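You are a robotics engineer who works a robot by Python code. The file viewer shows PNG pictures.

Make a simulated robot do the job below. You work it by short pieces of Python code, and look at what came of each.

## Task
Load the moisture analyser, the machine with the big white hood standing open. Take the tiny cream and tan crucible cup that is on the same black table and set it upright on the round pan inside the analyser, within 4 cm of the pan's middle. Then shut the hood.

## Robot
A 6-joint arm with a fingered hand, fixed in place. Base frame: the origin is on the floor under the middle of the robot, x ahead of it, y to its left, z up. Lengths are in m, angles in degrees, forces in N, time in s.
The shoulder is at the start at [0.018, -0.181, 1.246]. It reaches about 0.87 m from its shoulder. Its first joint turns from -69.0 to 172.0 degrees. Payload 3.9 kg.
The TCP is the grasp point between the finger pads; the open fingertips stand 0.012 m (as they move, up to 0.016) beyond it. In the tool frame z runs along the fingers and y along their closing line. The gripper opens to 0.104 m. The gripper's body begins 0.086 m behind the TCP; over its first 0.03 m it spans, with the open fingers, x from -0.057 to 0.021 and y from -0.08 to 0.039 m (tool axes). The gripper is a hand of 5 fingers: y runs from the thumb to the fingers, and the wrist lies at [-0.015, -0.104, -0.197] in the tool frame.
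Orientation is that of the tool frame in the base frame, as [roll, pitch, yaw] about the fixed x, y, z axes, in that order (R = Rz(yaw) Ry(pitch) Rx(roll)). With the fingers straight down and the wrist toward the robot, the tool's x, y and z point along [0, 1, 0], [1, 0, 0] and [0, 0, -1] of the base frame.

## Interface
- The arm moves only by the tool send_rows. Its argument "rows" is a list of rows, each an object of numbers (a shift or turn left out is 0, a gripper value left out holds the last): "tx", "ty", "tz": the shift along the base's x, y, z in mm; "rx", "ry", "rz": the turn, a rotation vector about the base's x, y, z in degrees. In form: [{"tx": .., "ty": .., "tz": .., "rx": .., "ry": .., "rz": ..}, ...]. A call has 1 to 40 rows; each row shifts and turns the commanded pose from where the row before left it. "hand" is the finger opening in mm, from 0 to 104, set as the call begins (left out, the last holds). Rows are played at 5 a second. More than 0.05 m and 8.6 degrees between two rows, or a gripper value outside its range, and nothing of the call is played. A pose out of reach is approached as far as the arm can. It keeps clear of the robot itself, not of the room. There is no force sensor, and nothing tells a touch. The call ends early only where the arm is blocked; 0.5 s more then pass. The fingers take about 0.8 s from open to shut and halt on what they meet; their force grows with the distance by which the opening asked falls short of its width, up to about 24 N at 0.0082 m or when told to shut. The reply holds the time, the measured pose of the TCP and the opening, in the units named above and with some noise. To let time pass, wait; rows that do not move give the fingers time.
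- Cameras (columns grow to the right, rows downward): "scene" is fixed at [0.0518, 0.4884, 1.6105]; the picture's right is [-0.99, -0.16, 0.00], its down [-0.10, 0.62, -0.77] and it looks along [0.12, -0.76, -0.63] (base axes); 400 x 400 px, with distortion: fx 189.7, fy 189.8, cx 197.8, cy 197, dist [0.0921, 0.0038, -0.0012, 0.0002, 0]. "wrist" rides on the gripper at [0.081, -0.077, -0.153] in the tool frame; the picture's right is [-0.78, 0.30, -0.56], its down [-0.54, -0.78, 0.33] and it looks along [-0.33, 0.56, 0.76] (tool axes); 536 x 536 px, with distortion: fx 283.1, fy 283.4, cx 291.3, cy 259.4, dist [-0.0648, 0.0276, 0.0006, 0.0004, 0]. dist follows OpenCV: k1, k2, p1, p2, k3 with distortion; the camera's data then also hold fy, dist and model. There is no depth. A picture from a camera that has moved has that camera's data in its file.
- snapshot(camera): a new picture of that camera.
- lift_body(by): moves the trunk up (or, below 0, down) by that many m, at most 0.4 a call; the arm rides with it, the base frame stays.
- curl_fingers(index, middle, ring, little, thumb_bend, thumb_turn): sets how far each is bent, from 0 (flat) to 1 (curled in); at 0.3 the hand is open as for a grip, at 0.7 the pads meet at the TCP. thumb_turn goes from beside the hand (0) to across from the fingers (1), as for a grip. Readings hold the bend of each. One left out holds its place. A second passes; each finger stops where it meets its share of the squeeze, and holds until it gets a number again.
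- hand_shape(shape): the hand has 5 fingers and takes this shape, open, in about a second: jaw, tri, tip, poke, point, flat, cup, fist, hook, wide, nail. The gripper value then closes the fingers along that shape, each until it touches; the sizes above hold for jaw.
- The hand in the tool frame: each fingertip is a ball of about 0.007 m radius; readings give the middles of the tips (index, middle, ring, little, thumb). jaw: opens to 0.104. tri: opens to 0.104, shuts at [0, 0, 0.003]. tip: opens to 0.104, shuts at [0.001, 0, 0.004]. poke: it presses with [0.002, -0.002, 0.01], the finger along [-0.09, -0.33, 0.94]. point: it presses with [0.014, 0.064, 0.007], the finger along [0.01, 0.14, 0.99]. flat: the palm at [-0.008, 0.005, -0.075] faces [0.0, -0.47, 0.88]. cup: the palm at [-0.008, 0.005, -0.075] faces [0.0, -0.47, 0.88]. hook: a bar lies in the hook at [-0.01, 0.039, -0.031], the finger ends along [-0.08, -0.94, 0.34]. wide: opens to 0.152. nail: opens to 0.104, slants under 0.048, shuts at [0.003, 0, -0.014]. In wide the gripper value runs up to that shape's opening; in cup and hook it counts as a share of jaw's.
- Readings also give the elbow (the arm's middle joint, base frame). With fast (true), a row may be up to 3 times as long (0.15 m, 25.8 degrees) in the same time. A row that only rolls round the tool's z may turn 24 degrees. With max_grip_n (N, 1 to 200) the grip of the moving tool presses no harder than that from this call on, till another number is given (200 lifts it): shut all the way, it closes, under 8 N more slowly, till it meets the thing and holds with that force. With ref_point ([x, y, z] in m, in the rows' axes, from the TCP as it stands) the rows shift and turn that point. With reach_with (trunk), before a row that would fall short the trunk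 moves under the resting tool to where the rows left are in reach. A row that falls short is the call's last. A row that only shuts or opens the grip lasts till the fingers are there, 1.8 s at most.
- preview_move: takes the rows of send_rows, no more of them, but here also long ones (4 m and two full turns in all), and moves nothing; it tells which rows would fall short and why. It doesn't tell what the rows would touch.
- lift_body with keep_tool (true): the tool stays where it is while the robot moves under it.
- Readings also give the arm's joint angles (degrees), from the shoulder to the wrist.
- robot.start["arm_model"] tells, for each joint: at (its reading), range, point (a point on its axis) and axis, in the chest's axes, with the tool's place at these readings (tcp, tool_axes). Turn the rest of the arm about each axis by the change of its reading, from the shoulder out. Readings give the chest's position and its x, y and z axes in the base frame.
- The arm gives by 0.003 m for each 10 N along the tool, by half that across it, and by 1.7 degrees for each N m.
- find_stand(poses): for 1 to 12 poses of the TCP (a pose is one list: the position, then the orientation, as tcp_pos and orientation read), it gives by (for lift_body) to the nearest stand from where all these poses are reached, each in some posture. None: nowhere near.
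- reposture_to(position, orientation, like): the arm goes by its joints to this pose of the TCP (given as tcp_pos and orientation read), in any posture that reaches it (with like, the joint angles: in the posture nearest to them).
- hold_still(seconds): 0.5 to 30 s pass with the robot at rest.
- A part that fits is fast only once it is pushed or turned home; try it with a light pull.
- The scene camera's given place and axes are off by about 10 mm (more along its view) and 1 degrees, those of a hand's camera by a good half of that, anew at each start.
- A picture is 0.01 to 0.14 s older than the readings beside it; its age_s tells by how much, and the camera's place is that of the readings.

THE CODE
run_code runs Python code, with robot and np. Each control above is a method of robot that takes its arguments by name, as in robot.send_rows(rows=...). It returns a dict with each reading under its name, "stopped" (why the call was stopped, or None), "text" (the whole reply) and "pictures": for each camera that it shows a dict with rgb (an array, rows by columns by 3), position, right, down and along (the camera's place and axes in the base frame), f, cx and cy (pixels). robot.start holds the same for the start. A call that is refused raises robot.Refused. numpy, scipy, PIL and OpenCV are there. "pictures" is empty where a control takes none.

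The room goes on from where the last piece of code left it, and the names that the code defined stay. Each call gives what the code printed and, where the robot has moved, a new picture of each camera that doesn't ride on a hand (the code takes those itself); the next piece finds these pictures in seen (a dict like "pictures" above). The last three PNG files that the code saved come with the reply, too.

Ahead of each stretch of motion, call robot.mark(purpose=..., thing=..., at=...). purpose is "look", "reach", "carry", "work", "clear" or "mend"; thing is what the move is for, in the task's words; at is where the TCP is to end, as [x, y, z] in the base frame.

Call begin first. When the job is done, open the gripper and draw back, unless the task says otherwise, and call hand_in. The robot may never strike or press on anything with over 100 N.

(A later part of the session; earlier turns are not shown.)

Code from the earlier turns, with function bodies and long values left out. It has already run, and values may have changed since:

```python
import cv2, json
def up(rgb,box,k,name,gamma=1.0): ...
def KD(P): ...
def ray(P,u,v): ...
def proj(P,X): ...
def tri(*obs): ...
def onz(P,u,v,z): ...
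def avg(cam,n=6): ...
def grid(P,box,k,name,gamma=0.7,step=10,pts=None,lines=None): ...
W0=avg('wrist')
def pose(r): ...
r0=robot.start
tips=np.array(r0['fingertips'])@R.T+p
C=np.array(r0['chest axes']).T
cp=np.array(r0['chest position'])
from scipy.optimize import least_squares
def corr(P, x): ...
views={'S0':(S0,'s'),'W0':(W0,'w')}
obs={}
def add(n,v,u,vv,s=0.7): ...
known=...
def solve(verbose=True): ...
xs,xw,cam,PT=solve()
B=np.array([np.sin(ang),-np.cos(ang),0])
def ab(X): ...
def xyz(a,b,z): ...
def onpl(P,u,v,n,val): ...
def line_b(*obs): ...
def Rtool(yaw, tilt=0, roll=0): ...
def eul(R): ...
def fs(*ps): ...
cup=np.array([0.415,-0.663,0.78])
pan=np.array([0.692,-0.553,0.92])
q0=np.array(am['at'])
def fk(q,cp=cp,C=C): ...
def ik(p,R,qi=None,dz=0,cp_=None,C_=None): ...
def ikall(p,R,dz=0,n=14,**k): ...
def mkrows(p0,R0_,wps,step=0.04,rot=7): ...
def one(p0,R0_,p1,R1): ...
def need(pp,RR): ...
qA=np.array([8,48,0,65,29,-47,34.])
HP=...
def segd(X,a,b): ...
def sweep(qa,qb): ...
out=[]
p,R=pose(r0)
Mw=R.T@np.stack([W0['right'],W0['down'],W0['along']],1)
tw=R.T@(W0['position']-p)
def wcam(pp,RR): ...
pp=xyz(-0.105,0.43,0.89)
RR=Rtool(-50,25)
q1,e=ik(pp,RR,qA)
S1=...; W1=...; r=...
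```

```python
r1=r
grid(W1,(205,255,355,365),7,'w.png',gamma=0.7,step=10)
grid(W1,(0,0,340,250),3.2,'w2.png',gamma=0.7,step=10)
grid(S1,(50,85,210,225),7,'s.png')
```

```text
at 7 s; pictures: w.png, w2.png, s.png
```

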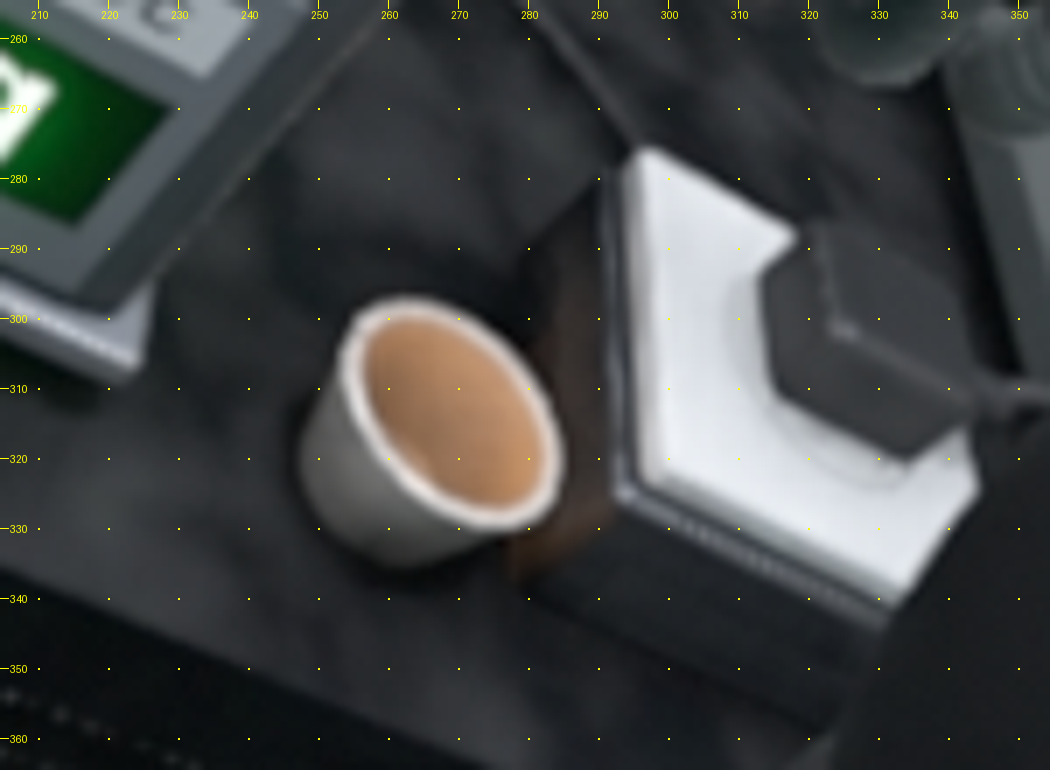

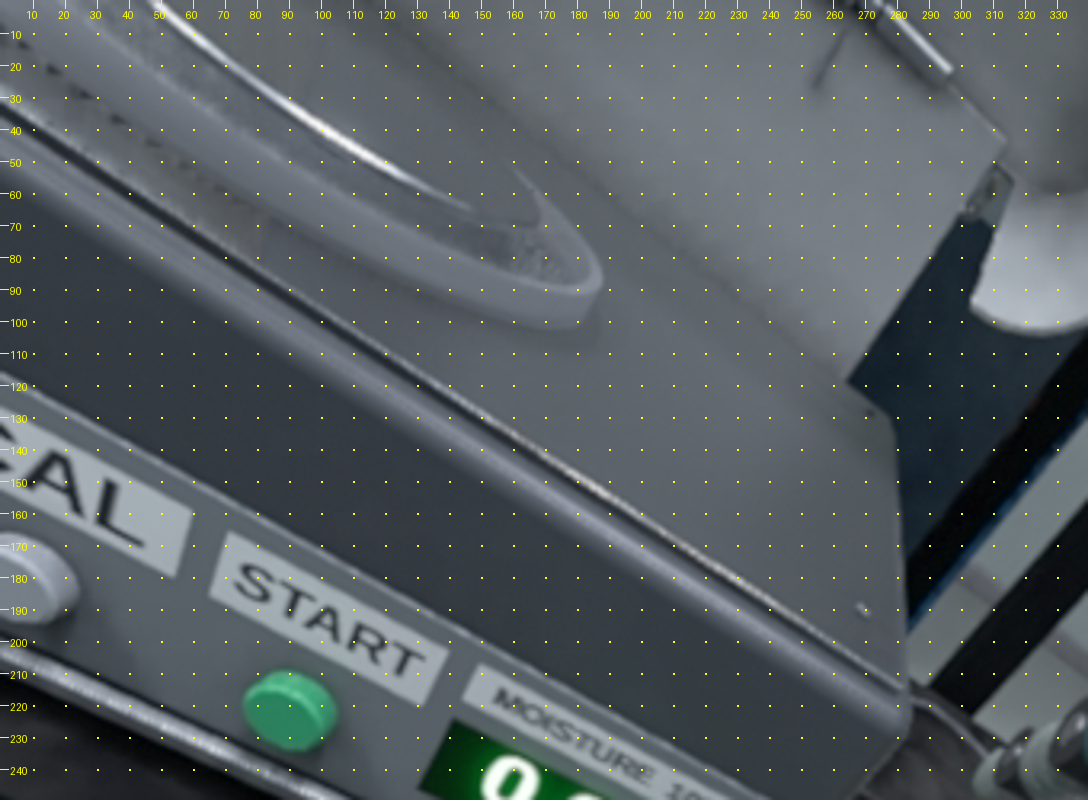

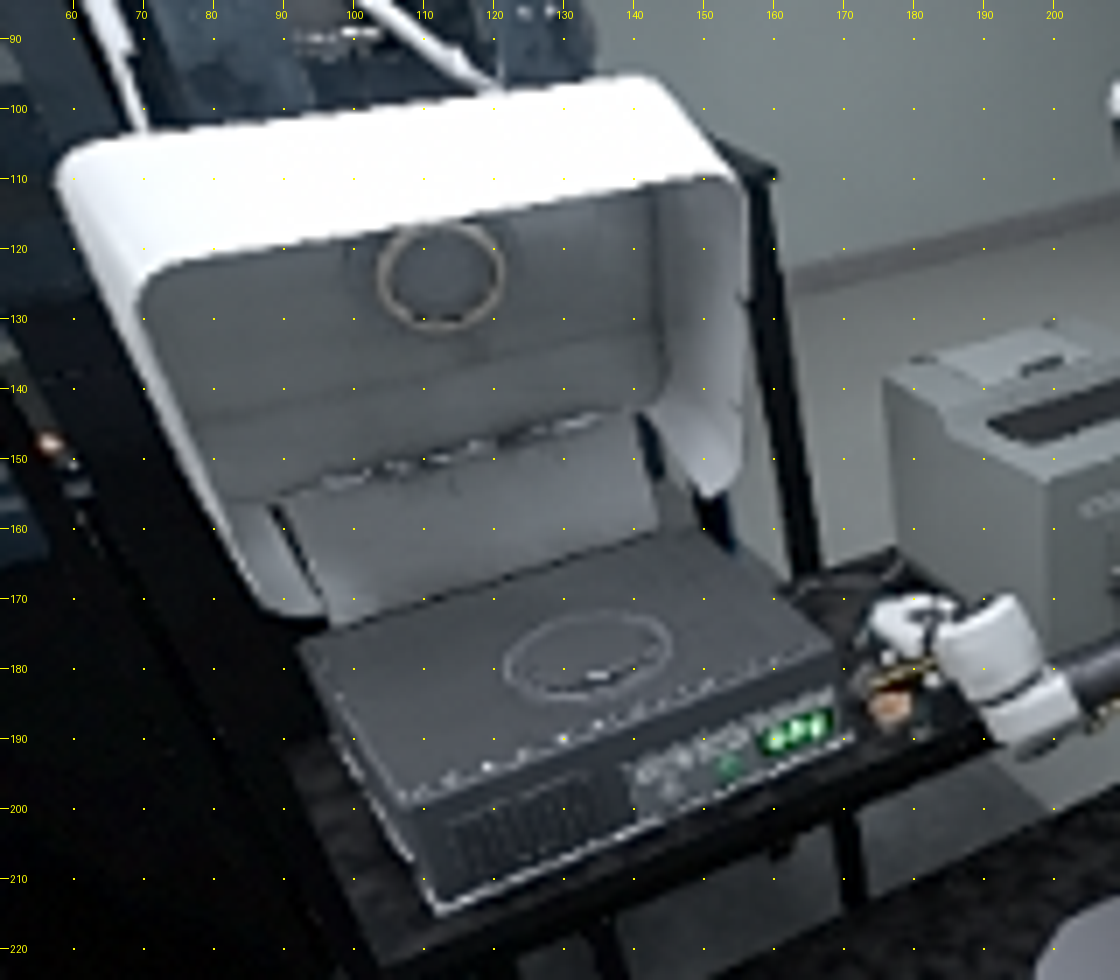

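```python
views['W1']=(W1,'w')
add('green','W1',89.5,222,1.5)
add('grey btn','W1',6,183,3)
add('cup','S0',176.9,185.3,0.4);add('cup','W1',268.9,313.4,0.7)
add('sock a','S0',181.3,183,0.7);add('sock a','W0',337,428.5,1);add('sock a','W1',297.5,323.5,1)
add('sock b','S0',190,179,0.7);add('sock b','W0',351,463.5,1);add('sock b','W1',333,340.5,1)
add('sock d','S0',175.3,178,0.7);add('sock d','W0',360,411.3,1);add('sock d','W1',296,275,1)
add('plinth FR','S0',171.3,190,0.7);add('plinth FR','W1',224.3,306,1)
add('top FR','S0',169,177,1);add('top FR','W1',284,221,3)
add('post R','S0',143.5,160.3,0.7);add('post R','W1',264.3,118.7,1)
add('top BR','S0',148,160,1);add('top BR','W1',278,130,2)
add('hood cutR','S0',146,149.5,1.5);add('hood cutR','W1',302.5,94,1)
add('disp TL','W0',306,351,1);add('disp TL','W1',141.5,224.5,1)
add('start TL','W0',305.5,323,1.5);add('start TL','W1',70.5,165.5,1)
xs,xw,cam,PT=solve()
for k,v in PT.items():print(k,ab(v))
```

```text
cost 26.55955052410235 scene [ 0.0019 -0.0039 -0.0026] [ 0.98 -1.15  0.13] wrist [-0.0028 -0.0002  0.0126] [ 0.75 -0.96  0.03]
b0 [0.9138 0.2418 0.0064] [0.0108 0.0071 0.0035] [('S0', 0.0, 0.1), ('W0', 0.1, 0.0)]
b1 [0.8433 0.0654 0.0056] [0.0097 0.0066 0.0036] [('S0', 0.1, -0.0), ('W0', -0.0, -0.1)]
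b2 [ 0.6677 -0.0087  0.0056] [0.0087 0.0059 0.0036] [('S0', -0.0, -0.1), ('W0', -0.1, -0.0)]
b3 [0.4919 0.0633 0.0053] [0.0087 0.0055 0.0035] [('S0', 0.1, -0.1), ('W0', -0.1, -0.1)]
b4 [0.4181 0.2381 0.0037] [0.0095 0.0058 0.0034] [('S0', 0.0, -0.2), ('W0', -0.2, -0.2)]
f1 [ 1.1981e+00 -1.3660e-01  6.0000e-04] [0.0114 0.0084 0.0048] [('S0', -0.1, 0.2), ('W0', 0.1, 0.1)]
f2 [ 7.942e-01 -2.758e-01  4.000e-04] [0.0084 0.0066 0.003 ] [('S0', -0.1, 0.5), ('W0', 0.2, 0.1)]
f3 [ 7.690e-01 -3.009e-01  3.000e-04] [0.0082 0.0065 0.003 ] [('S0', -0.1, 0.4), ('W0', 0.2, 0.1)]
top FL [ 0.7641 -0.3167  0.8837] [0.01   0.0059 0.011 ] [('S0', -0.3, -0.3), ('W0', -0.2, 0.3)]
plinth FL [ 0.7637 -0.3079  0.7637] [0.0098 0.0062 0.0127] [('S0', -0.2, -0.1), ('W0', -0.1, 0.1)]
green [ 0.5591 -0.5201  0.7935] [0.0036 0.0037 0.0044] [('S0', -0.2, 0.4), ('W0', -1.0, -0.0), ('W1', 1.6, -1.3)]
grey btn [ 0.6026 -0.4755  0.7908] [0.0055 0.0039 0.0058] [('S0', 0.3, 0.7), ('W0', -1.0, -0.1), ('W1', 1.4, -1.8)]
pan [ 0.6999 -0.5523  0.893 ] [0.0146 0.0153 0.0179] [('S0', 0.0, 0.0), ('W0', 0.0, -0.0)]
table FL [ 0.7885 -0.2516  0.7449] [0.0094 0.0057 0.0119] [('S0', 0.1, 0.1), ('W0', 0.0, -0.1)]
top BL [ 1.0041 -0.5408  0.8842] [0.0187 0.013  0.0143] [('S0', -0.2, -0.2), ('W0', -0.2, 0.2)]
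ring [ 0.7758 -0.6163  1.2383] [0.012  0.0117 0.0047] [('S0', 0.1, -0.7), ('W0', -0.3, 0.0)]
cup [ 0.4274 -0.6636  0.7852] [0.0077 0.0306 0.0246] [('S0', -0.1, 0.1), ('W1', 0.1, 0.0)]
sock a [ 0.4039 -0.7072  0.7792] [0.002  0.0098 0.0075] [('S0', -0.1, 0.2), ('W0', -0.3, 0.8), ('W1', -0.2, -0.4)]
sock b [ 0.357  -0.8153  0.7403] [0.0019 0.0103 0.0073] [('S0', 0.1, 1.4), ('W0', 1.9, -2.5), ('W1', 1.0, 1.6)]
sock d [ 0.4672 -0.7676  0.784 ] [0.0032 0.0103 0.0068] [('S0', 0.0, -0.1), ('W0', -0.0, -0.3), ('W1', 0.1, 0.1)]
plinth FR [ 0.4663 -0.6441  0.751 ] [0.0121 0.0279 0.0282] [('S0', 0.3, 0.1), ('W1', -0.1, -0.1)]
top FR [ 0.4514 -0.5851  0.9078] [0.0165 0.0342 0.0167] [('S0', 0.0, -0.0), ('W1', -0.0, -0.0)]
post R [ 0.7427 -0.8348  0.8858] [0.0113 0.0135 0.005 ] [('S0', 0.2, -0.3), ('W1', -0.1, 0.0)]
top BR [ 0.7044 -0.8371  0.8901] [0.0154 0.0205 0.0071] [('S0', 0.2, -0.2), ('W1', -0.2, -0.0)]
hood cutR [ 0.7251 -0.8601  0.9605] [0.0179 0.0225 0.0039] [('S0', -0.9, 0.8), ('W1', 0.1, 0.0)]
disp TL [ 0.521  -0.5355  0.829 ] [0.0047 0.0047 0.0054] [('W0', 2.4, 1.3), ('W1', -0.8, 0.2)]
start TL [ 0.579  -0.5019  0.8327] [0.0065 0.0041 0.0052] [('W0', -0.3, -0.1), ('W1', 0.0, -0.0)]
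[('S0', -0.1, -0.6), ('S0', 0.1, 1.0), ('W0', 0.6, -0.4), ('W0', -0.6, 1.1), ('W0', -0.9, -0.4), ('W0', -2.2, 1.6)]
b0 [-0.2723 -0.514   0.0064]
b1 [-0.2021 -0.3376  0.0056]
b2 [-0.2783 -0.1629  0.0056]
b3 [-0.4554 -0.0941  0.0053]
b4 [-0.6293 -0.1702  0.0037]
f1 [ 0.1944 -0.4352  0.0006]
f2 [-0.0027 -0.0562  0.0004]
f3 [-0.0038 -0.0207  0.0003]
top FL [ 0.0036 -0.0059  0.8837]
plinth FL [-0.0028 -0.012   0.7637]
green [-0.0051  0.2828  0.7935]
grey btn [-0.0043  0.2205  0.7908]
pan [0.1192 0.2092 0.893 ]
table FL [-0.0236 -0.0699  0.7449]
top BL [ 0.3319 -0.0085  0.8842]
ring [0.2183 0.2034 1.2383]
cup [-0.0019  0.4776  0.7852]
sock a [0.0111 0.5254 0.7792]
sock b [0.0514 0.6361 0.7403]
sock d [0.0986 0.5256 0.784 ]
plinth FR [0.0129 0.4367 0.751 ]
top FR [-0.0385  0.4041  0.9078]
post R [0.3446 0.3847 0.8858]
top BR [0.3185 0.4127 0.8901]
hood cutR [0.3493 0.4151 0.9605]
disp TL [-0.0222  0.3202  0.829 ]
start TL [-0.0032  0.2559  0.8327]
at 7 s; pictures: none, as the robot has not moved
```

```python
obs['sock b']=[o for o in obs['sock b'] if o[0]!='W1'];obs.pop('disp TL');obs.pop('top FR')
xs,xw,cam,PT=solve(False);print(xs.round(4),xw.round(4))
for k,v in PT.items():
    if k[0] not in 'bf':print(k,ab(v))
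def rimpts(P,c,rad=(8,26),n=36,dark=False):
    g=P['rgb'][...,2].astype(np.float32);out=[]
    for t in np.linspace(0,2*np.pi,n,endpoint=False):
        rr=np.arange(rad[0],rad[1],0.1);u=c[0]+rr*np.cos(t);v=c[1]+rr*np.sin(t)
        val=cv2.remap(g,u.astype(np.float32)[None],v.astype(np.float32)[None],cv2.INTER_CUBIC)[0]
        i=val.argmax();out.append((u[i],v[i]))
    return np.array(out)
rp1=rimpts(W1,(269,313.4),(8,21))
def circ(P,pts,z):
    X=np.array([onz(P,u,v,z) for u,v in pts])[:,:2]
    s=least_squares(lambda x:np.linalg.norm(X-x[:2],axis=1)-x[2],[*X.mean(0),0.02],loss='soft_l1',f_scale=0.0005)
    return s.x.round(4),np.std(s.fun).round(5)
for z in (0.775,0.785,0.795):
    c,e=circ(cam['W1'],rp1,z);print(z,c,e,ab([c[0],c[1],z]),'W0 rim pts',[round(np.linalg.norm(onz(cam['W0'],*u,z)[:2]-c[:2]),4) for u in [(328.5,422.3),(331,423),(333.5,421.5),(335.5,419)]])
print('sock foot',onpl(cam['W1'],277.5,337.5,B,ab(PT['sock a'])[1]-0.002),onpl(cam['W1'],293.5,325,B,ab(PT['sock a'])[1]-0.002))
```

```text
[ 0.0005 -0.0058 -0.006   0.0145 -0.0187  0.0034] [-0.0025 -0.0005  0.0134  0.0116 -0.0193  0.0058]
top FL [ 0.0042 -0.0063  0.8818]
plinth FL [-0.0029 -0.0126  0.7621]
green [-0.0079  0.2829  0.7957]
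grey btn [-0.0055  0.2208  0.7919]
pan [0.1172 0.2095 0.892 ]
table FL [-0.0235 -0.0708  0.7432]
top BL [ 0.3358 -0.0084  0.8796]
ring [0.2286 0.2053 1.2335]
cup [0.0079 0.4832 0.7756]
sock a [0.0056 0.521  0.7828]
sock b [0.0031 0.6034 0.7882]
sock d [0.0902 0.5208 0.7884]
plinth FR [0.018  0.4381 0.7457]
post R [0.3429 0.3852 0.8858]
top BR [0.3166 0.413  0.8899]
hood cutR [0.3482 0.4161 0.96  ]
start TL [-0.0059  0.257   0.8356]
0.775 [ 0.4307 -0.6761  0.0207] 0.00014 [0.0091 0.4843 0.775 ] W0 rim pts [np.float64(0.0216), np.float64(0.0225), np.float64(0.0216), np.float64(0.0215)]
0.785 [ 0.4277 -0.6637  0.0198] 0.00013 [-0.0016  0.4774  0.785 ] W0 rim pts [np.float64(0.0209), np.float64(0.0233), np.float64(0.0239), np.float64(0.0249)]
0.795 [ 0.4247 -0.6514  0.0188] 0.00013 [-0.0123  0.4706  0.795 ] W0 rim pts [np.float64(0.0211), np.float64(0.0248), np.float64(0.0266), np.float64(0.0284)]
sock foot [0.0077 0.519  0.7441] [0.0061 0.519  0.7774]
at 7 s; pictures: none, as the robot has not moved
```

```python
p,R=pose(r1)
Rg=Rtool(-45)
wps=[(xyz(-0.055,0.472,0.88),Rtool(-48,13),0.025),(xyz(0.005,0.482,0.85),Rg,0.025)]
rows=mkrows(p,R,wps,rot=5)
print(len(rows),robot.preview_move(rows=rows)['text'])
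q=np.array(r1['joint angles'])
for w in wps: q,e=ik(w[0],w[1],q);print(q.round(0),e)
```

```text
6 would fall short: row 2, 3 (row 2: the arm can't take that pose from this posture; short by 0.021 m and 4.0 degrees; another posture of the arm reaches the last pose; with reach_with the robot looks for a place from which the rows are in reach)
fingertips at the last pose, as now bent (base frame): [[0.475, -0.709, 0.849], [0.463, -0.722, 0.848], [0.451, -0.734, 0.852], [0.439, -0.743, 0.871], [0.387, -0.631, 0.849]]
[-35.  80.   0.  97.   9. -45. 102.] 0.004518295997792908
[-66. 112.   0.  73.  27.  -9. 124.] 0.00578722420472483
at 7 s; pictures: scene
```

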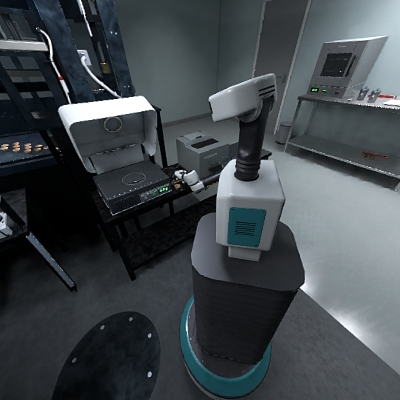

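```python
def upd(r):
    global cp,C
    cp=np.array(r['chest position']);C=np.array(r['chest axes']).T
def FK(q): return fk(q,cp,C)
def IK(p,R,q): return ik(p,R,q,0,cp,C)
upd(r1)
def boxd(x,lo,hi): return np.linalg.norm(np.maximum(0,np.maximum(np.array(lo)-x,x-np.array(hi))))
HP2=np.array([[0.006,0.059,0.003],[-0.011,0.059,0.004],[-0.028,0.06,0],[-0.043,0.057,-0.019],[0,-0.06,0.002],[0.012,0.066,-0.03],[0.012,0.05,-0.07],[0.081,-0.077,-0.153]])
qc=np.array(r1['joint angles'])
qh,e=IK(xyz(0.005,0.482,0.85),Rg,qA);print(qh.round(0),e)
for s in np.linspace(0,1,9):
    pp,RR,_=FK(qc+(qh-qc)*s);H=[ab(h) for h in HP2@RR.T+pp]
    print(ab(pp),np.round(eul(RR)),np.round([boxd(h,[0,0,0.7],[0.34,0.433,0.89]) for h in H],3),round(min(boxd(h,[0,0.52,0.7],[0.09,0.61,0.815]) for h in H),3))
```

```text
[  9.  55.   0.  72.  32. -56.  38.] 8.574384118430371e-09
[-0.105   0.429   0.8895] [155.  -0.  40.] [0.054 0.057 0.067 0.089 0.158 0.079 0.122 0.252] 0.127
[-0.0831  0.4472  0.8834] [158.   3.  38.] [0.033 0.045 0.061 0.083 0.138 0.056 0.098 0.223] 0.105
[-0.0644  0.463   0.8777] [161.   5.  37.] [0.033 0.05  0.067 0.085 0.122 0.044 0.08  0.198] 0.088
[-0.0484  0.4758  0.872 ] [164.   6.  37.] [0.045 0.062 0.078 0.092 0.111 0.044 0.069 0.177] 0.075
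[-0.0348  0.4851  0.8665] [168.   7.  38.] [0.054 0.071 0.087 0.099 0.103 0.048 0.065 0.161] 0.063
[-0.0231  0.4905  0.8613] [171.   6.  39.] [0.059 0.076 0.092 0.104 0.096 0.05  0.063 0.148] 0.054
[-0.0129  0.4918  0.8566] [175.   5.  40.] [0.059 0.076 0.092 0.105 0.09  0.051 0.06  0.14 ] 0.045
[-0.0036  0.489   0.8527] [178.   3.  43.] [0.054 0.071 0.088 0.102 0.082 0.047 0.055 0.135] 0.04
[0.005 0.482 0.85 ] [-180.    0.   45.] [0.044 0.062 0.079 0.093 0.073 0.039 0.049 0.133] 0.036
at 7 s; pictures: none, as the robot has not moved
```

```python
def jrows(qa,qb,n,pcur,Rcur,pend=None,Rend=None):
    W=[FK(qa+(qb-qa)*s)[:2] for s in np.linspace(0,1,n+1)[1:]]
    if pend is not None: W[-1]=(pend,Rend)
    return mkrows(pcur,Rcur,W,step=0.049,rot=8.4)
cmd_p,cmd_R=xyz(-0.105,0.43,0.89),Rtool(-50,25)
ph=xyz(0.005,0.482,0.85)
rows=jrows(qc,qh,8,cmd_p,cmd_R,ph,Rg)
t=robot.preview_move(rows=rows)['text'];print(t)
if 'would fall short: row' not in t:
    r=robot.hand_shape(shape='tri');print(r['fingertips'],r['bend'])
    r=robot.send_rows(rows=rows,hand=80);print(r['text']);cmd_p,cmd_R=ph,Rg;r2=r
    W2=avg('wrist');S2=avg('scene')
    grid(W2,(0,0,536,536),2,'w.png',gamma=0.8,step=20)
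```

```text
every row is in reach
fingertips at the last pose, as now bent (base frame): [[0.475, -0.708, 0.847], [0.463, -0.721, 0.846], [0.451, -0.733, 0.85], [0.439, -0.742, 0.869], [0.388, -0.63, 0.848]]
[[0.0082, 0.0575, 0.0033], [-0.0093, 0.0591, 0.0038], [-0.0239, -0.0076, -0.0497], [-0.0363, -0.0096, -0.0563], [-0.0005, -0.059, 0.0021]] [0.31, 0.3, 0.92, 0.92, 0.3, 0.97]
time_s: 10.2
tcp_pos: [0.4302, -0.6723, 0.8484]
orientation: [-179.9, 0.2, 45.1]
opening: 0.0794
shape: tri
bend: [0.39, 0.39, 0.95, 0.96, 0.4, 0.99]
fingertips: [[0.0077, 0.0473, 0.004], [-0.0089, 0.0474, 0.0048], [-0.0251, -0.0066, -0.0551], [-0.0365, -0.0086, -0.0619], [0.0001, -0.0485, 0.0035]]
joint angles: [9.7, 54.1, 0.0, 71.2, 32.0, -55.6, 36.9]
elbow: [0.0742, -0.4494, 1.0597]
joints allow a turn about the tool's z of: [70.0, -50.0]
trunk travel left (down, up): [-0.35, 0.107]
chest position: [-0.0216, -0.0024, 1.2491]
chest axes: [[0.9995, 0.0, -0.0317], [0.0, 1.0, 0.0021], [0.0317, -0.0021, 0.9995]]
at 10 s; pictures: scene, w.png
```

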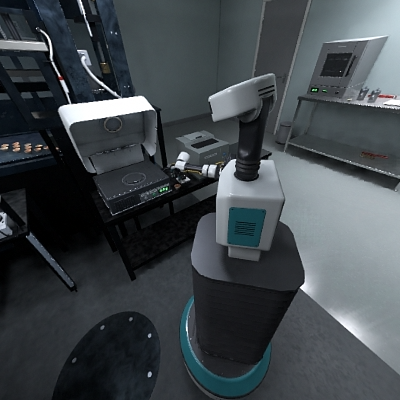

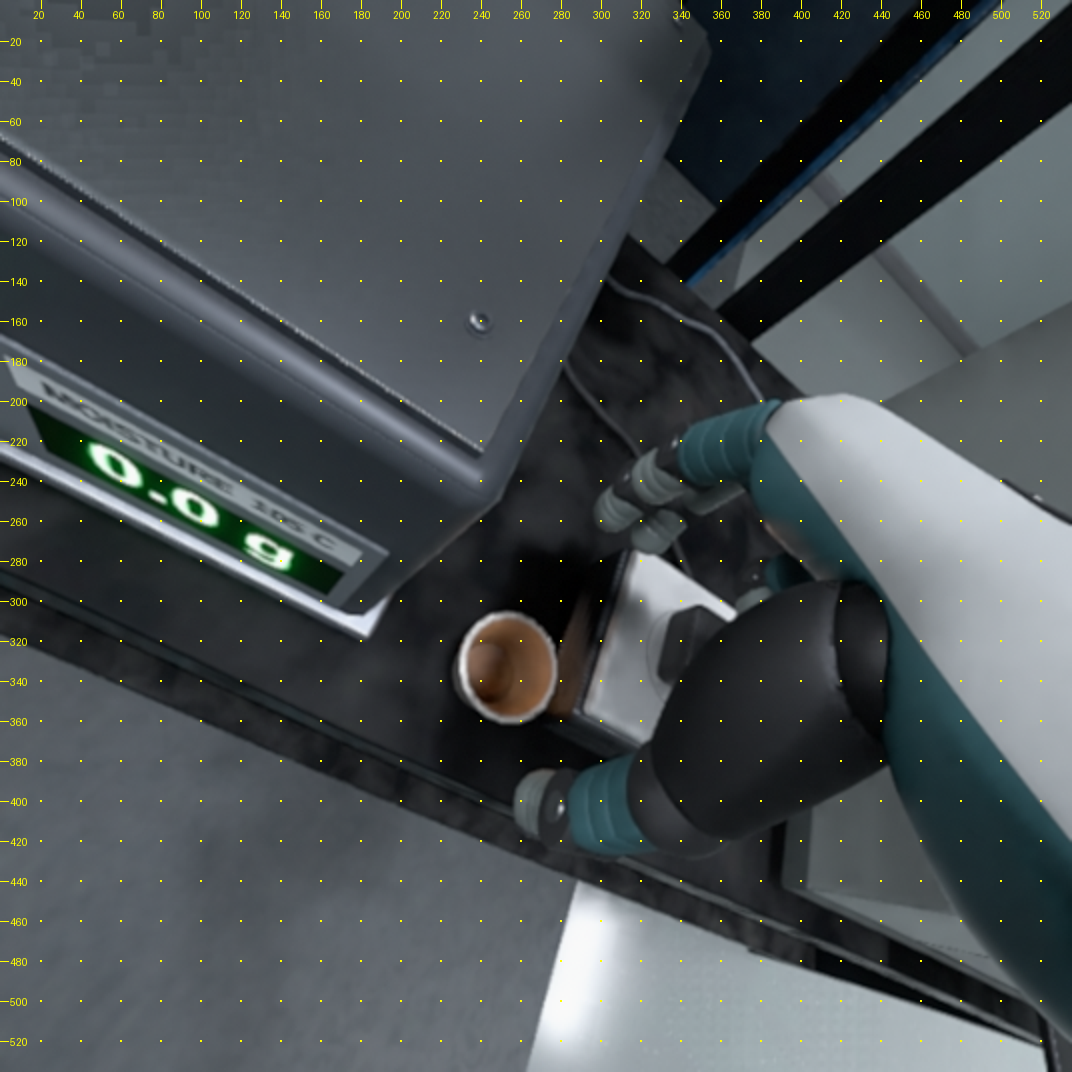

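```python
p2,R2=pose(r2);tips2=np.array(r2['fingertips'])@R2.T+p2
grid(corr(W2,xw),(160,225,360,435),5,'w.png',gamma=0.7,step=10,pts=tips2[[0,1,4]])
grid(W1,(130,180,300,320),6,'w2.png',gamma=0.7,step=10)
grid(W2,(0,140,270,330),4,'w3.png',gamma=0.7,step=10)
```

```text
at 10 s; pictures: w.png, w2.png, w3.png
```

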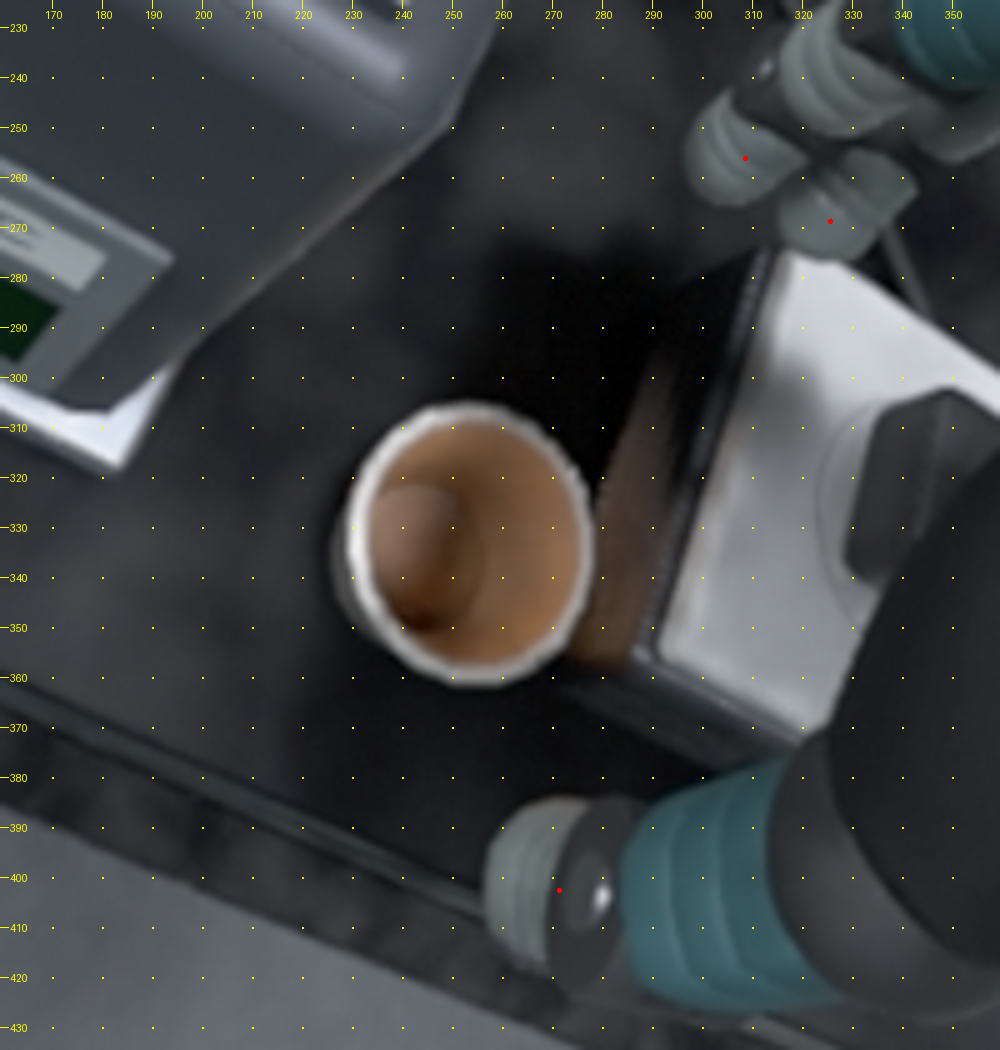

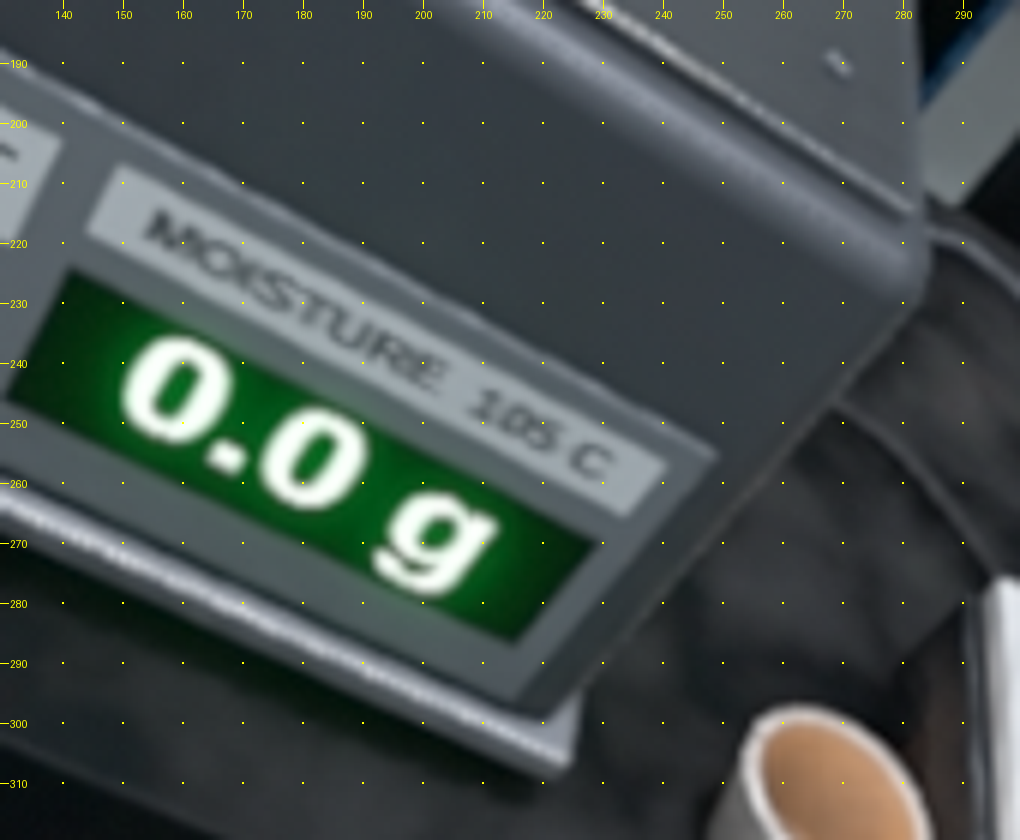

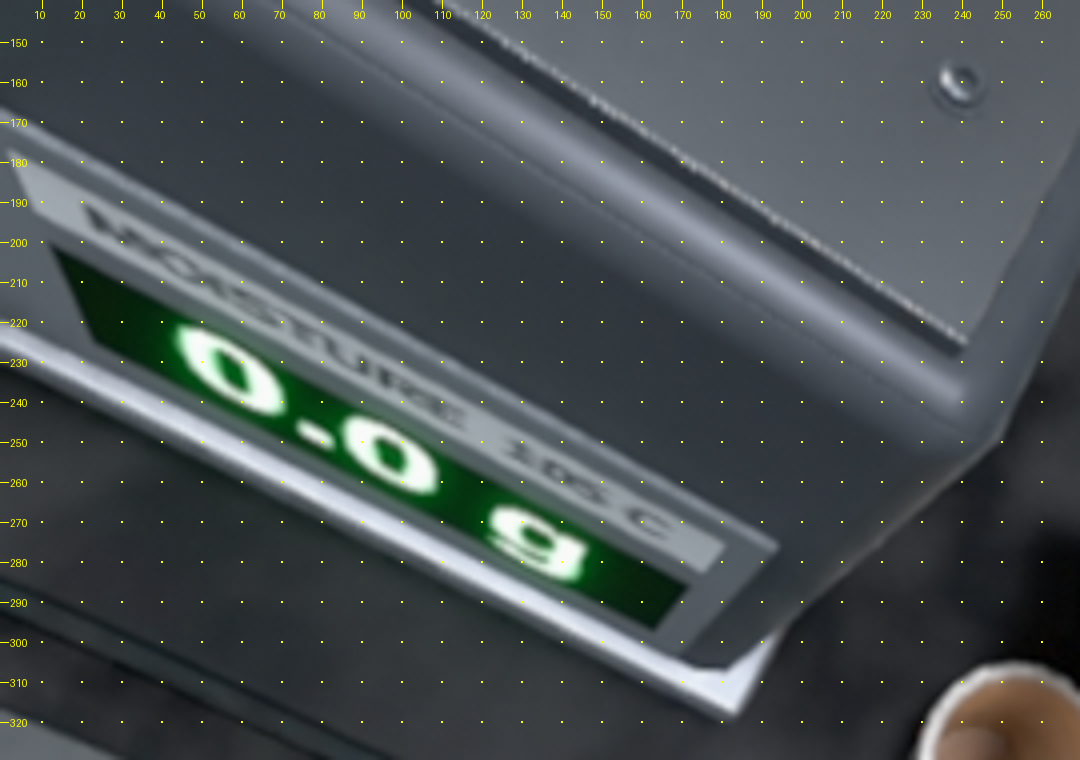

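```python
views['W2']=(W2,'w')
add('cup','W2',253.4,333.2,0.7)
add('sock a','W2',291.5,354.8,1);add('sock d','W2',317,274.5,1.5)
add('plinth FR','W2',183.3,318,1)
for n,a,b in [('dTL',(141.2,224.2),(12,200.3)),('dBL',(130.3,246),(23.3,224.8)),('dTR',(229,269.8),(171.8,286)),('dBR',(215.2,287),(163,297.3)),('dot',(167.3,255.7),(78.3,248.3)),
   ('screw',(269.3,190),(239.3,160.3)),('deckFR',(282,214.8),(241.5,225)),('panelTR',(249.3,255.3),(194,276)),('lblTR',(241,257),(180.8,275.8))]:
    add(n,'W1',*a,0.7);add(n,'W2',*b,0.7)
known[:]=[k for k in known if k[0]=='S0']+[('W0',tips[4],263,423,8),('W2',tips2[0],307,255.5,2),('W2',tips2[1],325,267,2),('W2',tips2[4],271,401,3)]
xs,xw,cam,PT=solve()
for k,v in PT.items():
    if k[0] not in 'bf':print(k,ab(v))
rp2=rimpts(W2,(253.4,333.2),(18,31))
for z in (0.772,0.777,0.782,0.787):
    print(z,circ(cam['W1'],rp1,z),circ(cam['W2'],rp2,z))
```

```text
cost 14.661147700996631 scene [ 0.0003 -0.0064 -0.0064] [ 0.77 -1.06  0.36] wrist [-0.002   0.0006  0.0142] [ 0.74 -1.09  0.5 ]
b0 [0.9192 0.246  0.0067] [0.0084 0.0042 0.0035] [('S0', 0.0, 0.1), ('W0', 0.1, 0.1)]
b1 [0.8473 0.0697 0.0057] [0.0077 0.0039 0.0036] [('S0', 0.1, -0.0), ('W0', -0.0, -0.1)]
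b2 [ 0.6709 -0.0037  0.0058] [0.0069 0.0037 0.0036] [('S0', -0.0, -0.0), ('W0', -0.0, 0.0)]
b3 [0.4953 0.0692 0.0057] [0.0067 0.0038 0.0035] [('S0', 0.0, -0.0), ('W0', -0.0, -0.1)]
b4 [0.4224 0.2446 0.0044] [0.0071 0.0041 0.0034] [('S0', -0.1, -0.1), ('W0', -0.1, -0.0)]
f1 [ 1.2014e+00 -1.3420e-01  5.0000e-04] [0.0096 0.0049 0.0048] [('S0', -0.0, 0.2), ('W0', 0.1, 0.1)]
f2 [ 7.958e-01 -2.714e-01  5.000e-04] [0.007  0.0043 0.003 ] [('S0', -0.0, 0.5), ('W0', 0.3, 0.1)]
f3 [ 7.703e-01 -2.963e-01  4.000e-04] [0.0069 0.0042 0.003 ] [('S0', -0.1, 0.4), ('W0', 0.2, 0.1)]
top FL [ 0.7654 -0.3178  0.8821] [0.0099 0.0052 0.0109] [('S0', -0.1, -0.1), ('W0', -0.1, 0.1)]
plinth FL [ 0.7649 -0.3081  0.7624] [0.0097 0.0054 0.0127] [('S0', 0.0, 0.0), ('W0', 0.0, -0.0)]
green [ 0.558  -0.5198  0.7942] [0.0034 0.003  0.0041] [('S0', -0.0, 0.2), ('W0', -0.1, 0.1), ('W1', 0.2, -0.3)]
grey btn [ 0.6025 -0.4762  0.7908] [0.0053 0.003  0.0056] [('S0', 0.5, 0.6), ('W0', -0.1, -0.1), ('W1', 0.3, -0.7)]
pan [ 0.6978 -0.5514  0.8925] [0.0145 0.0151 0.0178] [('S0', 0.2, 0.1), ('W0', 0.1, -0.2)]
table FL [ 0.7903 -0.2518  0.7435] [0.0093 0.0046 0.0118] [('S0', 0.3, 0.2), ('W0', 0.1, -0.2)]
top BL [ 1.007  -0.5448  0.88  ] [0.0187 0.0125 0.0143] [('S0', 0.0, 0.0), ('W0', 0.0, -0.0)]
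ring [ 0.7825 -0.6274  1.2328] [0.0116 0.0116 0.0045] [('S0', 0.0, -0.3), ('W0', -0.1, 0.0)]
cup [ 0.4307 -0.6774  0.7735] [0.0009 0.0017 0.002 ] [('S0', -0.0, 0.1), ('W1', 0.1, 0.0), ('W2', -0.0, -0.0)]
sock a [ 0.403  -0.6996  0.7829] [0.001  0.0023 0.0027] [('S0', -0.4, 0.1), ('W0', 0.2, 0.1), ('W1', -0.6, -0.2), ('W2', 0.3, 0.3)]
sock b [ 0.3445 -0.7578  0.7874] [0.0029 0.0176 0.017 ] [('S0', -0.3, 0.1), ('W0', 0.1, 0.1)]
sock d [ 0.4609 -0.7485  0.7945] [0.0016 0.0046 0.004 ] [('S0', -0.1, -0.1), ('W0', -0.9, -0.6), ('W1', 0.4, 0.3), ('W2', 0.4, -0.5)]
plinth FR [ 0.4598 -0.6293  0.7659] [0.0011 0.0016 0.0024] [('S0', 0.4, -0.5), ('W1', -0.1, 0.1), ('W2', -0.0, -0.1)]
post R [ 0.7401 -0.8348  0.8863] [0.011  0.0129 0.0046] [('S0', 0.3, -0.4), ('W1', -0.2, 0.0)]
top BR [ 0.7018 -0.8367  0.8903] [0.0151 0.02   0.0068] [('S0', 0.3, -0.3), ('W1', -0.4, -0.0)]
hood cutR [ 0.7223 -0.8608  0.9604] [0.0176 0.0222 0.0035] [('S0', -0.7, 0.6), ('W1', 0.1, 0.0)]
start TL [ 0.5771 -0.5024  0.8346] [0.0063 0.0034 0.0049] [('W0', 1.0, 0.3), ('W1', -0.1, 0.1)]
dTL [ 0.5375 -0.5495  0.8137] [0.0011 0.0016 0.0014] [('W1', -0.3, -0.7), ('W2', 0.1, 0.4)]
dBL [ 0.5373 -0.5494  0.7851] [0.0011 0.0016 0.0015] [('W1', -0.4, -0.8), ('W2', 0.2, 0.5)]
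dTR [ 0.4756 -0.6151  0.8129] [0.0009 0.0014 0.0016] [('W1', 0.3, 0.3), ('W2', -0.1, -0.2)]
dBR [ 0.4755 -0.615   0.7842] [0.0009 0.0014 0.0017] [('W1', 0.1, 0.1), ('W2', -0.1, -0.1)]
dot [ 0.5147 -0.5732  0.7943] [0.001  0.0014 0.0015] [('W1', -0.2, -0.3), ('W2', 0.1, 0.2)]
screw [ 0.5104 -0.639   0.8905] [0.0014 0.0016 0.0018] [('W1', 0.3, 0.5), ('W2', -0.1, -0.2)]
deckFR [ 0.4779 -0.6296  0.8891] [0.001  0.0015 0.0016] [('W1', -0.1, -0.1), ('W2', 0.0, 0.1)]
panelTR [ 0.4723 -0.621   0.8391] [0.0009 0.0014 0.0016] [('W1', -0.1, -0.1), ('W2', 0.0, 0.1)]
lblTR [ 0.4753 -0.6158  0.8336] [0.0009 0.0014 0.0016] [('W1', -0.1, -0.1), ('W2', 0.0, 0.1)]
[('S0', -0.1, -0.4), ('S0', 0.2, 1.2), ('W0', 0.6, 0.0), ('W2', 0.8, -0.5), ('W2', -0.1, 0.7), ('W2', -0.4, 0.9)]
top FL [ 0.0053 -0.006   0.8821]
plinth FL [-0.0018 -0.0126  0.7624]
green [-0.0062  0.2834  0.7942]
grey btn [-0.0039  0.2211  0.7908]
pan [0.117  0.21   0.8925]
table FL [-0.0221 -0.0709  0.7435]
top BL [ 0.3368 -0.0075  0.88  ]
ring [0.2308 0.2069 1.2328]
cup [0.01   0.4853 0.7735]
sock a [0.0052 0.5205 0.7829]
sock b [0.0028 0.603  0.7874]
sock d [0.0808 0.5161 0.7945]
plinth FR [-0.002   0.4304  0.7659]
post R [0.3428 0.3865 0.8863]
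top BR [0.3163 0.4142 0.8903]
hood cutR [0.3477 0.4176 0.9604]
start TL [-0.0043  0.2576  0.8346]
dTL [-6.000e-04  3.190e-01  8.137e-01]
dBL [-7.000e-04  3.191e-01  7.851e-01]
dTR [-3.000e-04  4.092e-01  8.129e-01]
dBR [-4.000e-04  4.092e-01  7.842e-01]
dot [-0.0008  0.3519  0.7943]
screw [0.0413 0.4026 0.8905]
deckFR [0.0114 0.4181 0.8891]
panelTR [0.0013 0.4157 0.8391]
lblTR [-1.000e-04  4.099e-01  8.336e-01]
0.772 (array([ 0.4311, -0.6802,  0.021 ]), np.float64(0.00014)) (array([ 0.4307, -0.6797,  0.0212]), np.float64(0.0002))
0.777 (array([ 0.4296, -0.674 ,  0.0205]), np.float64(0.00014)) (array([ 0.4308, -0.6771,  0.0207]), np.float64(0.0002))
0.782 (array([ 0.4281, -0.6678,  0.02  ]), np.float64(0.00013)) (array([ 0.431 , -0.6746,  0.0203]), np.float64(0.00019))
0.787 (array([ 0.4266, -0.6616,  0.0195]), np.float64(0.00013)) (array([ 0.4311, -0.672 ,  0.0198]), np.float64(0.0002))
at 10 s; pictures: none, as the robot has not moved
```

```python
cc=np.array([0.4307,-0.679])
foot=[(247.6,321),(249,327),(253,332),(258,334.8),(263,335.3)]
for z in (0.735,0.74,0.745,0.75):
    print(z,[round(np.linalg.norm(onz(cam['W1'],*u,z)[:2]-cc),4) for u in foot],[round(np.linalg.norm(onz(cam['W2'],*u,z)[:2]-cc),4) for u in [(226,335),(228,344)]])
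print('sock foot',tri((cam['W1'],277.5,337.5),(cam['W2'],272,360)))
def circle(c,r,z,n=60): return [[c[0]+r*np.cos(t),c[1]+r*np.sin(t),z] for t in np.linspace(0,2*np.pi,n)]
grid(cam['W1'],(235,285,300,345),14,'w.png',gamma=0.6,lines=[circle(cc,0.0225,0.773),circle(cc,0.017,0.743)])
# pan ring
ringW0=[(325.5,280),(327,268),(328,292),(335,305),(345,312),(352,314),(370.5,295),(369,283),(364,272)]
ringS=[(121.7,180),(124,183),(130,184.2),(138,183),(143.5,180),(145.2,176.3),(143,173),(136,172),(128,173.8),(123.5,177)]
ringW1=[(40,14),(70,37),(100,56),(130,73),(160,87),(175,90),(185,88),(183,78),(172,64)]
for z in (0.895,0.9,0.905,0.91):
    print(z,circ(cam['W0'],ringW0,z),circ(cam['S0'],ringS,z),circ(cam['W1'],ringW1,z))
```

```text
0.735 [np.float64(0.013), np.float64(0.0055), np.float64(0.0033), np.float64(0.0098), np.float64(0.0166)] [np.float64(0.011), np.float64(0.01)]
0.74 [np.float64(0.012), np.float64(0.0084), np.float64(0.0077), np.float64(0.0103), np.float64(0.0146)] [np.float64(0.0127), np.float64(0.0119)]
0.745 [np.float64(0.0135), np.float64(0.013), np.float64(0.0129), np.float64(0.0133), np.float64(0.0146)] [np.float64(0.0144), np.float64(0.0139)]
0.75 [np.float64(0.0167), np.float64(0.018), np.float64(0.0182), np.float64(0.0175), np.float64(0.0165)] [np.float64(0.0163), np.float64(0.0158)]
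sock foot (array([ 0.4031, -0.6987,  0.7472]), [0.0023, 0.0023])
0.895 (array([ 0.6983, -0.5523,  0.0755]), np.float64(0.00114)) (array([ 0.6979, -0.5538,  0.0786]), np.float64(0.0015)) (array([ 0.7178, -0.5623,  0.0772]), np.float64(0.00082))
0.9 (array([ 0.6942, -0.5485,  0.0747]), np.float64(0.00113)) (array([ 0.6933, -0.5466,  0.0781]), np.float64(0.00148)) (array([ 0.6989, -0.5543,  0.073 ]), np.float64(0.00079))
0.905 (array([ 0.6902, -0.5447,  0.0739]), np.float64(0.0011)) (array([ 0.6889, -0.5394,  0.0776]), np.float64(0.00149)) (array([ 0.6799, -0.5463,  0.0689]), np.float64(0.00072))
0.91 (array([ 0.6862, -0.5409,  0.0731]), np.float64(0.0011)) (array([ 0.6845, -0.5321,  0.077 ]), np.float64(0.00146)) (array([ 0.6611, -0.5383,  0.0648]), np.float64(0.0007))
at 10 s; pictures: w.png
```

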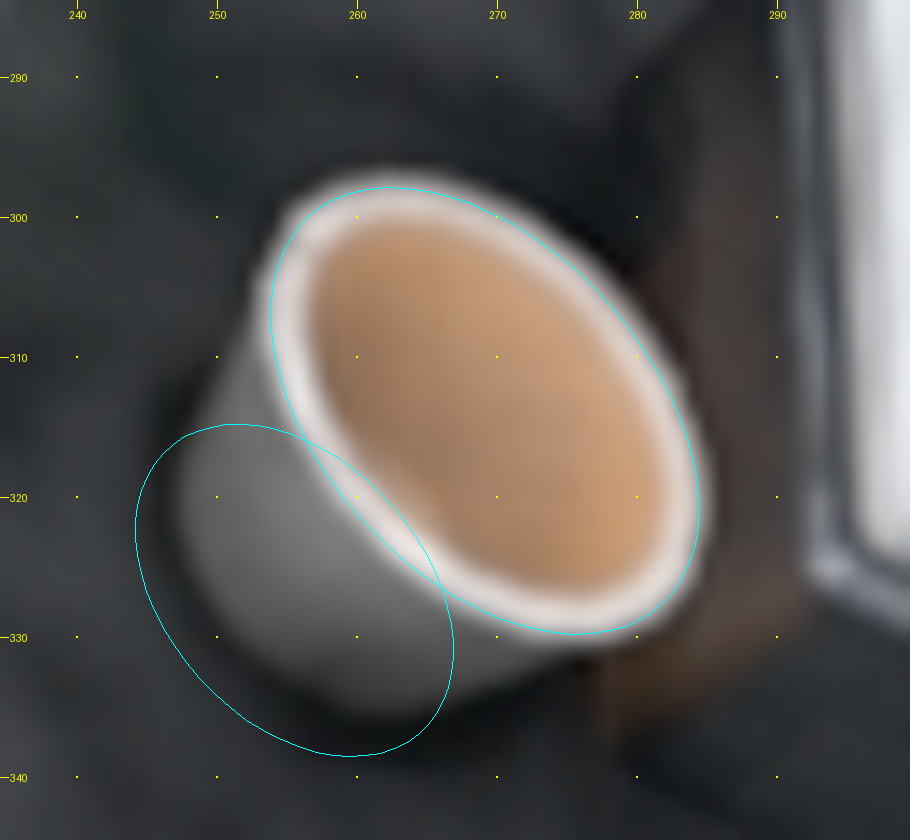

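```python
print('plug base',[ab(tri((cam['W1'],315,310),(cam['W2'],329,337),(cam['W0'],351,433))[0])],'plug top',ab(tri((cam['W1'],324,301.5),(cam['W0'],356.5,434))[0]))
for u in [(368,300),(378,294),(384,283),(395,278)]:
    o,d=ray(cam['W2'],*u);ot=R2.T@(o-p2);dt=R2.T@d
    print(u,[(ot+dt*(x-ot[0])/dt[0]).round(3) for x in (-0.02,-0.026)])
grid(cam['W2'],(290,220,440,345),7,'w.png',gamma=0.6,pts=tips2)
```

```text
plug base [array([0.0309, 0.5447, 0.794 ])] plug top [0.0328 0.5454 0.811 ]
(368, 300) [array([-0.02 ,  0.016, -0.033]), array([-0.026,  0.021, -0.026])]
(378, 294) [array([-0.02 ,  0.018, -0.04 ]), array([-0.026,  0.023, -0.034])]
(384, 283) [array([-0.02 ,  0.024, -0.043]), array([-0.026,  0.03 , -0.037])]
(395, 278) [array([-0.02 ,  0.025, -0.051]), array([-0.026,  0.031, -0.045])]
at 10 s; pictures: w.png
```

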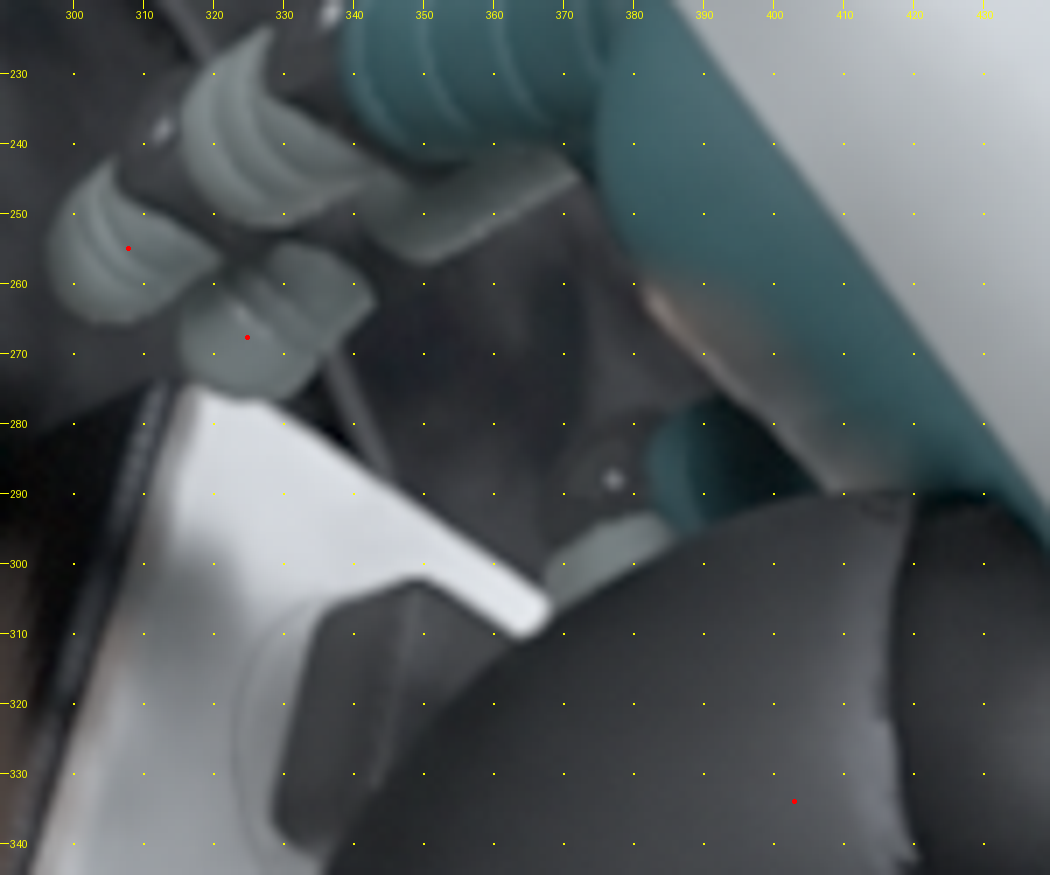

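```python
upd(r2)
off=np.array(r2['tcp_pos'])-cmd_p;print(off)
Rg=Rtool(-42,0,-3)
pg=np.array([0.4307,-0.679,0.767])-off
rows=mkrows(cmd_p,cmd_R,[(pg+[0,0,0.035],Rg,0.025),(pg+[0,0,0.010],Rg,0.015),(pg,Rg,0.01)])
t=robot.preview_move(rows=rows)['text'];print(t)
if 'would fall short: row' not in t:
    robot.mark(purpose='reach',thing='crucible cup',at=pg.tolist())
    r=robot.send_rows(rows=rows,hand=68);print(r['text']);cmd_p,cmd_R=pg,Rg;r3=r
    W3=avg('wrist',3);p3,R3=pose(r3)
    grid(corr(W3,xw),(180,180,440,460),4,'w.png',gamma=0.7,step=20,pts=np.array(r3['fingertips'])@R3.T+p3,lines=[circle(cc,0.0225,0.773)])
```

```text
[ 0.00086003 -0.00072778 -0.0016    ]
every row is in reach
fingertips at the last pose, as now bent (base frame): [[0.47, -0.704, 0.764], [0.459, -0.717, 0.765], [0.41, -0.69, 0.825], [0.401, -0.697, 0.832], [0.394, -0.646, 0.766]]
time_s: 12.5
tcp_pos: [0.4299, -0.6783, 0.7709]
orientation: [-179.9, 3.0, 48.1]
opening: 0.0674
shape: tri
bend: [0.44, 0.44, 0.95, 0.96, 0.45, 0.99]
fingertips: [[0.0083, 0.0411, 0.0039], [-0.0091, 0.0408, 0.0045], [-0.0251, -0.0066, -0.0551], [-0.0365, -0.0086, -0.0619], [0.0004, -0.0418, 0.0032]]
joint angles: [18.3, 44.3, 0.0, 53.0, 25.6, -45.3, 24.1]
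elbow: [0.1111, -0.4105, 1.0279]
joints allow a turn about the tool's z of: [50.0, -30.0]
trunk travel left (down, up): [-0.35, 0.107]
chest position: [-0.0214, -0.0024, 1.2491]
chest axes: [[0.9995, 0.0001, -0.0319], [0.0, 1.0, 0.0021], [0.0319, -0.0021, 0.9995]]
at 13 s; pictures: scene, w.png
```

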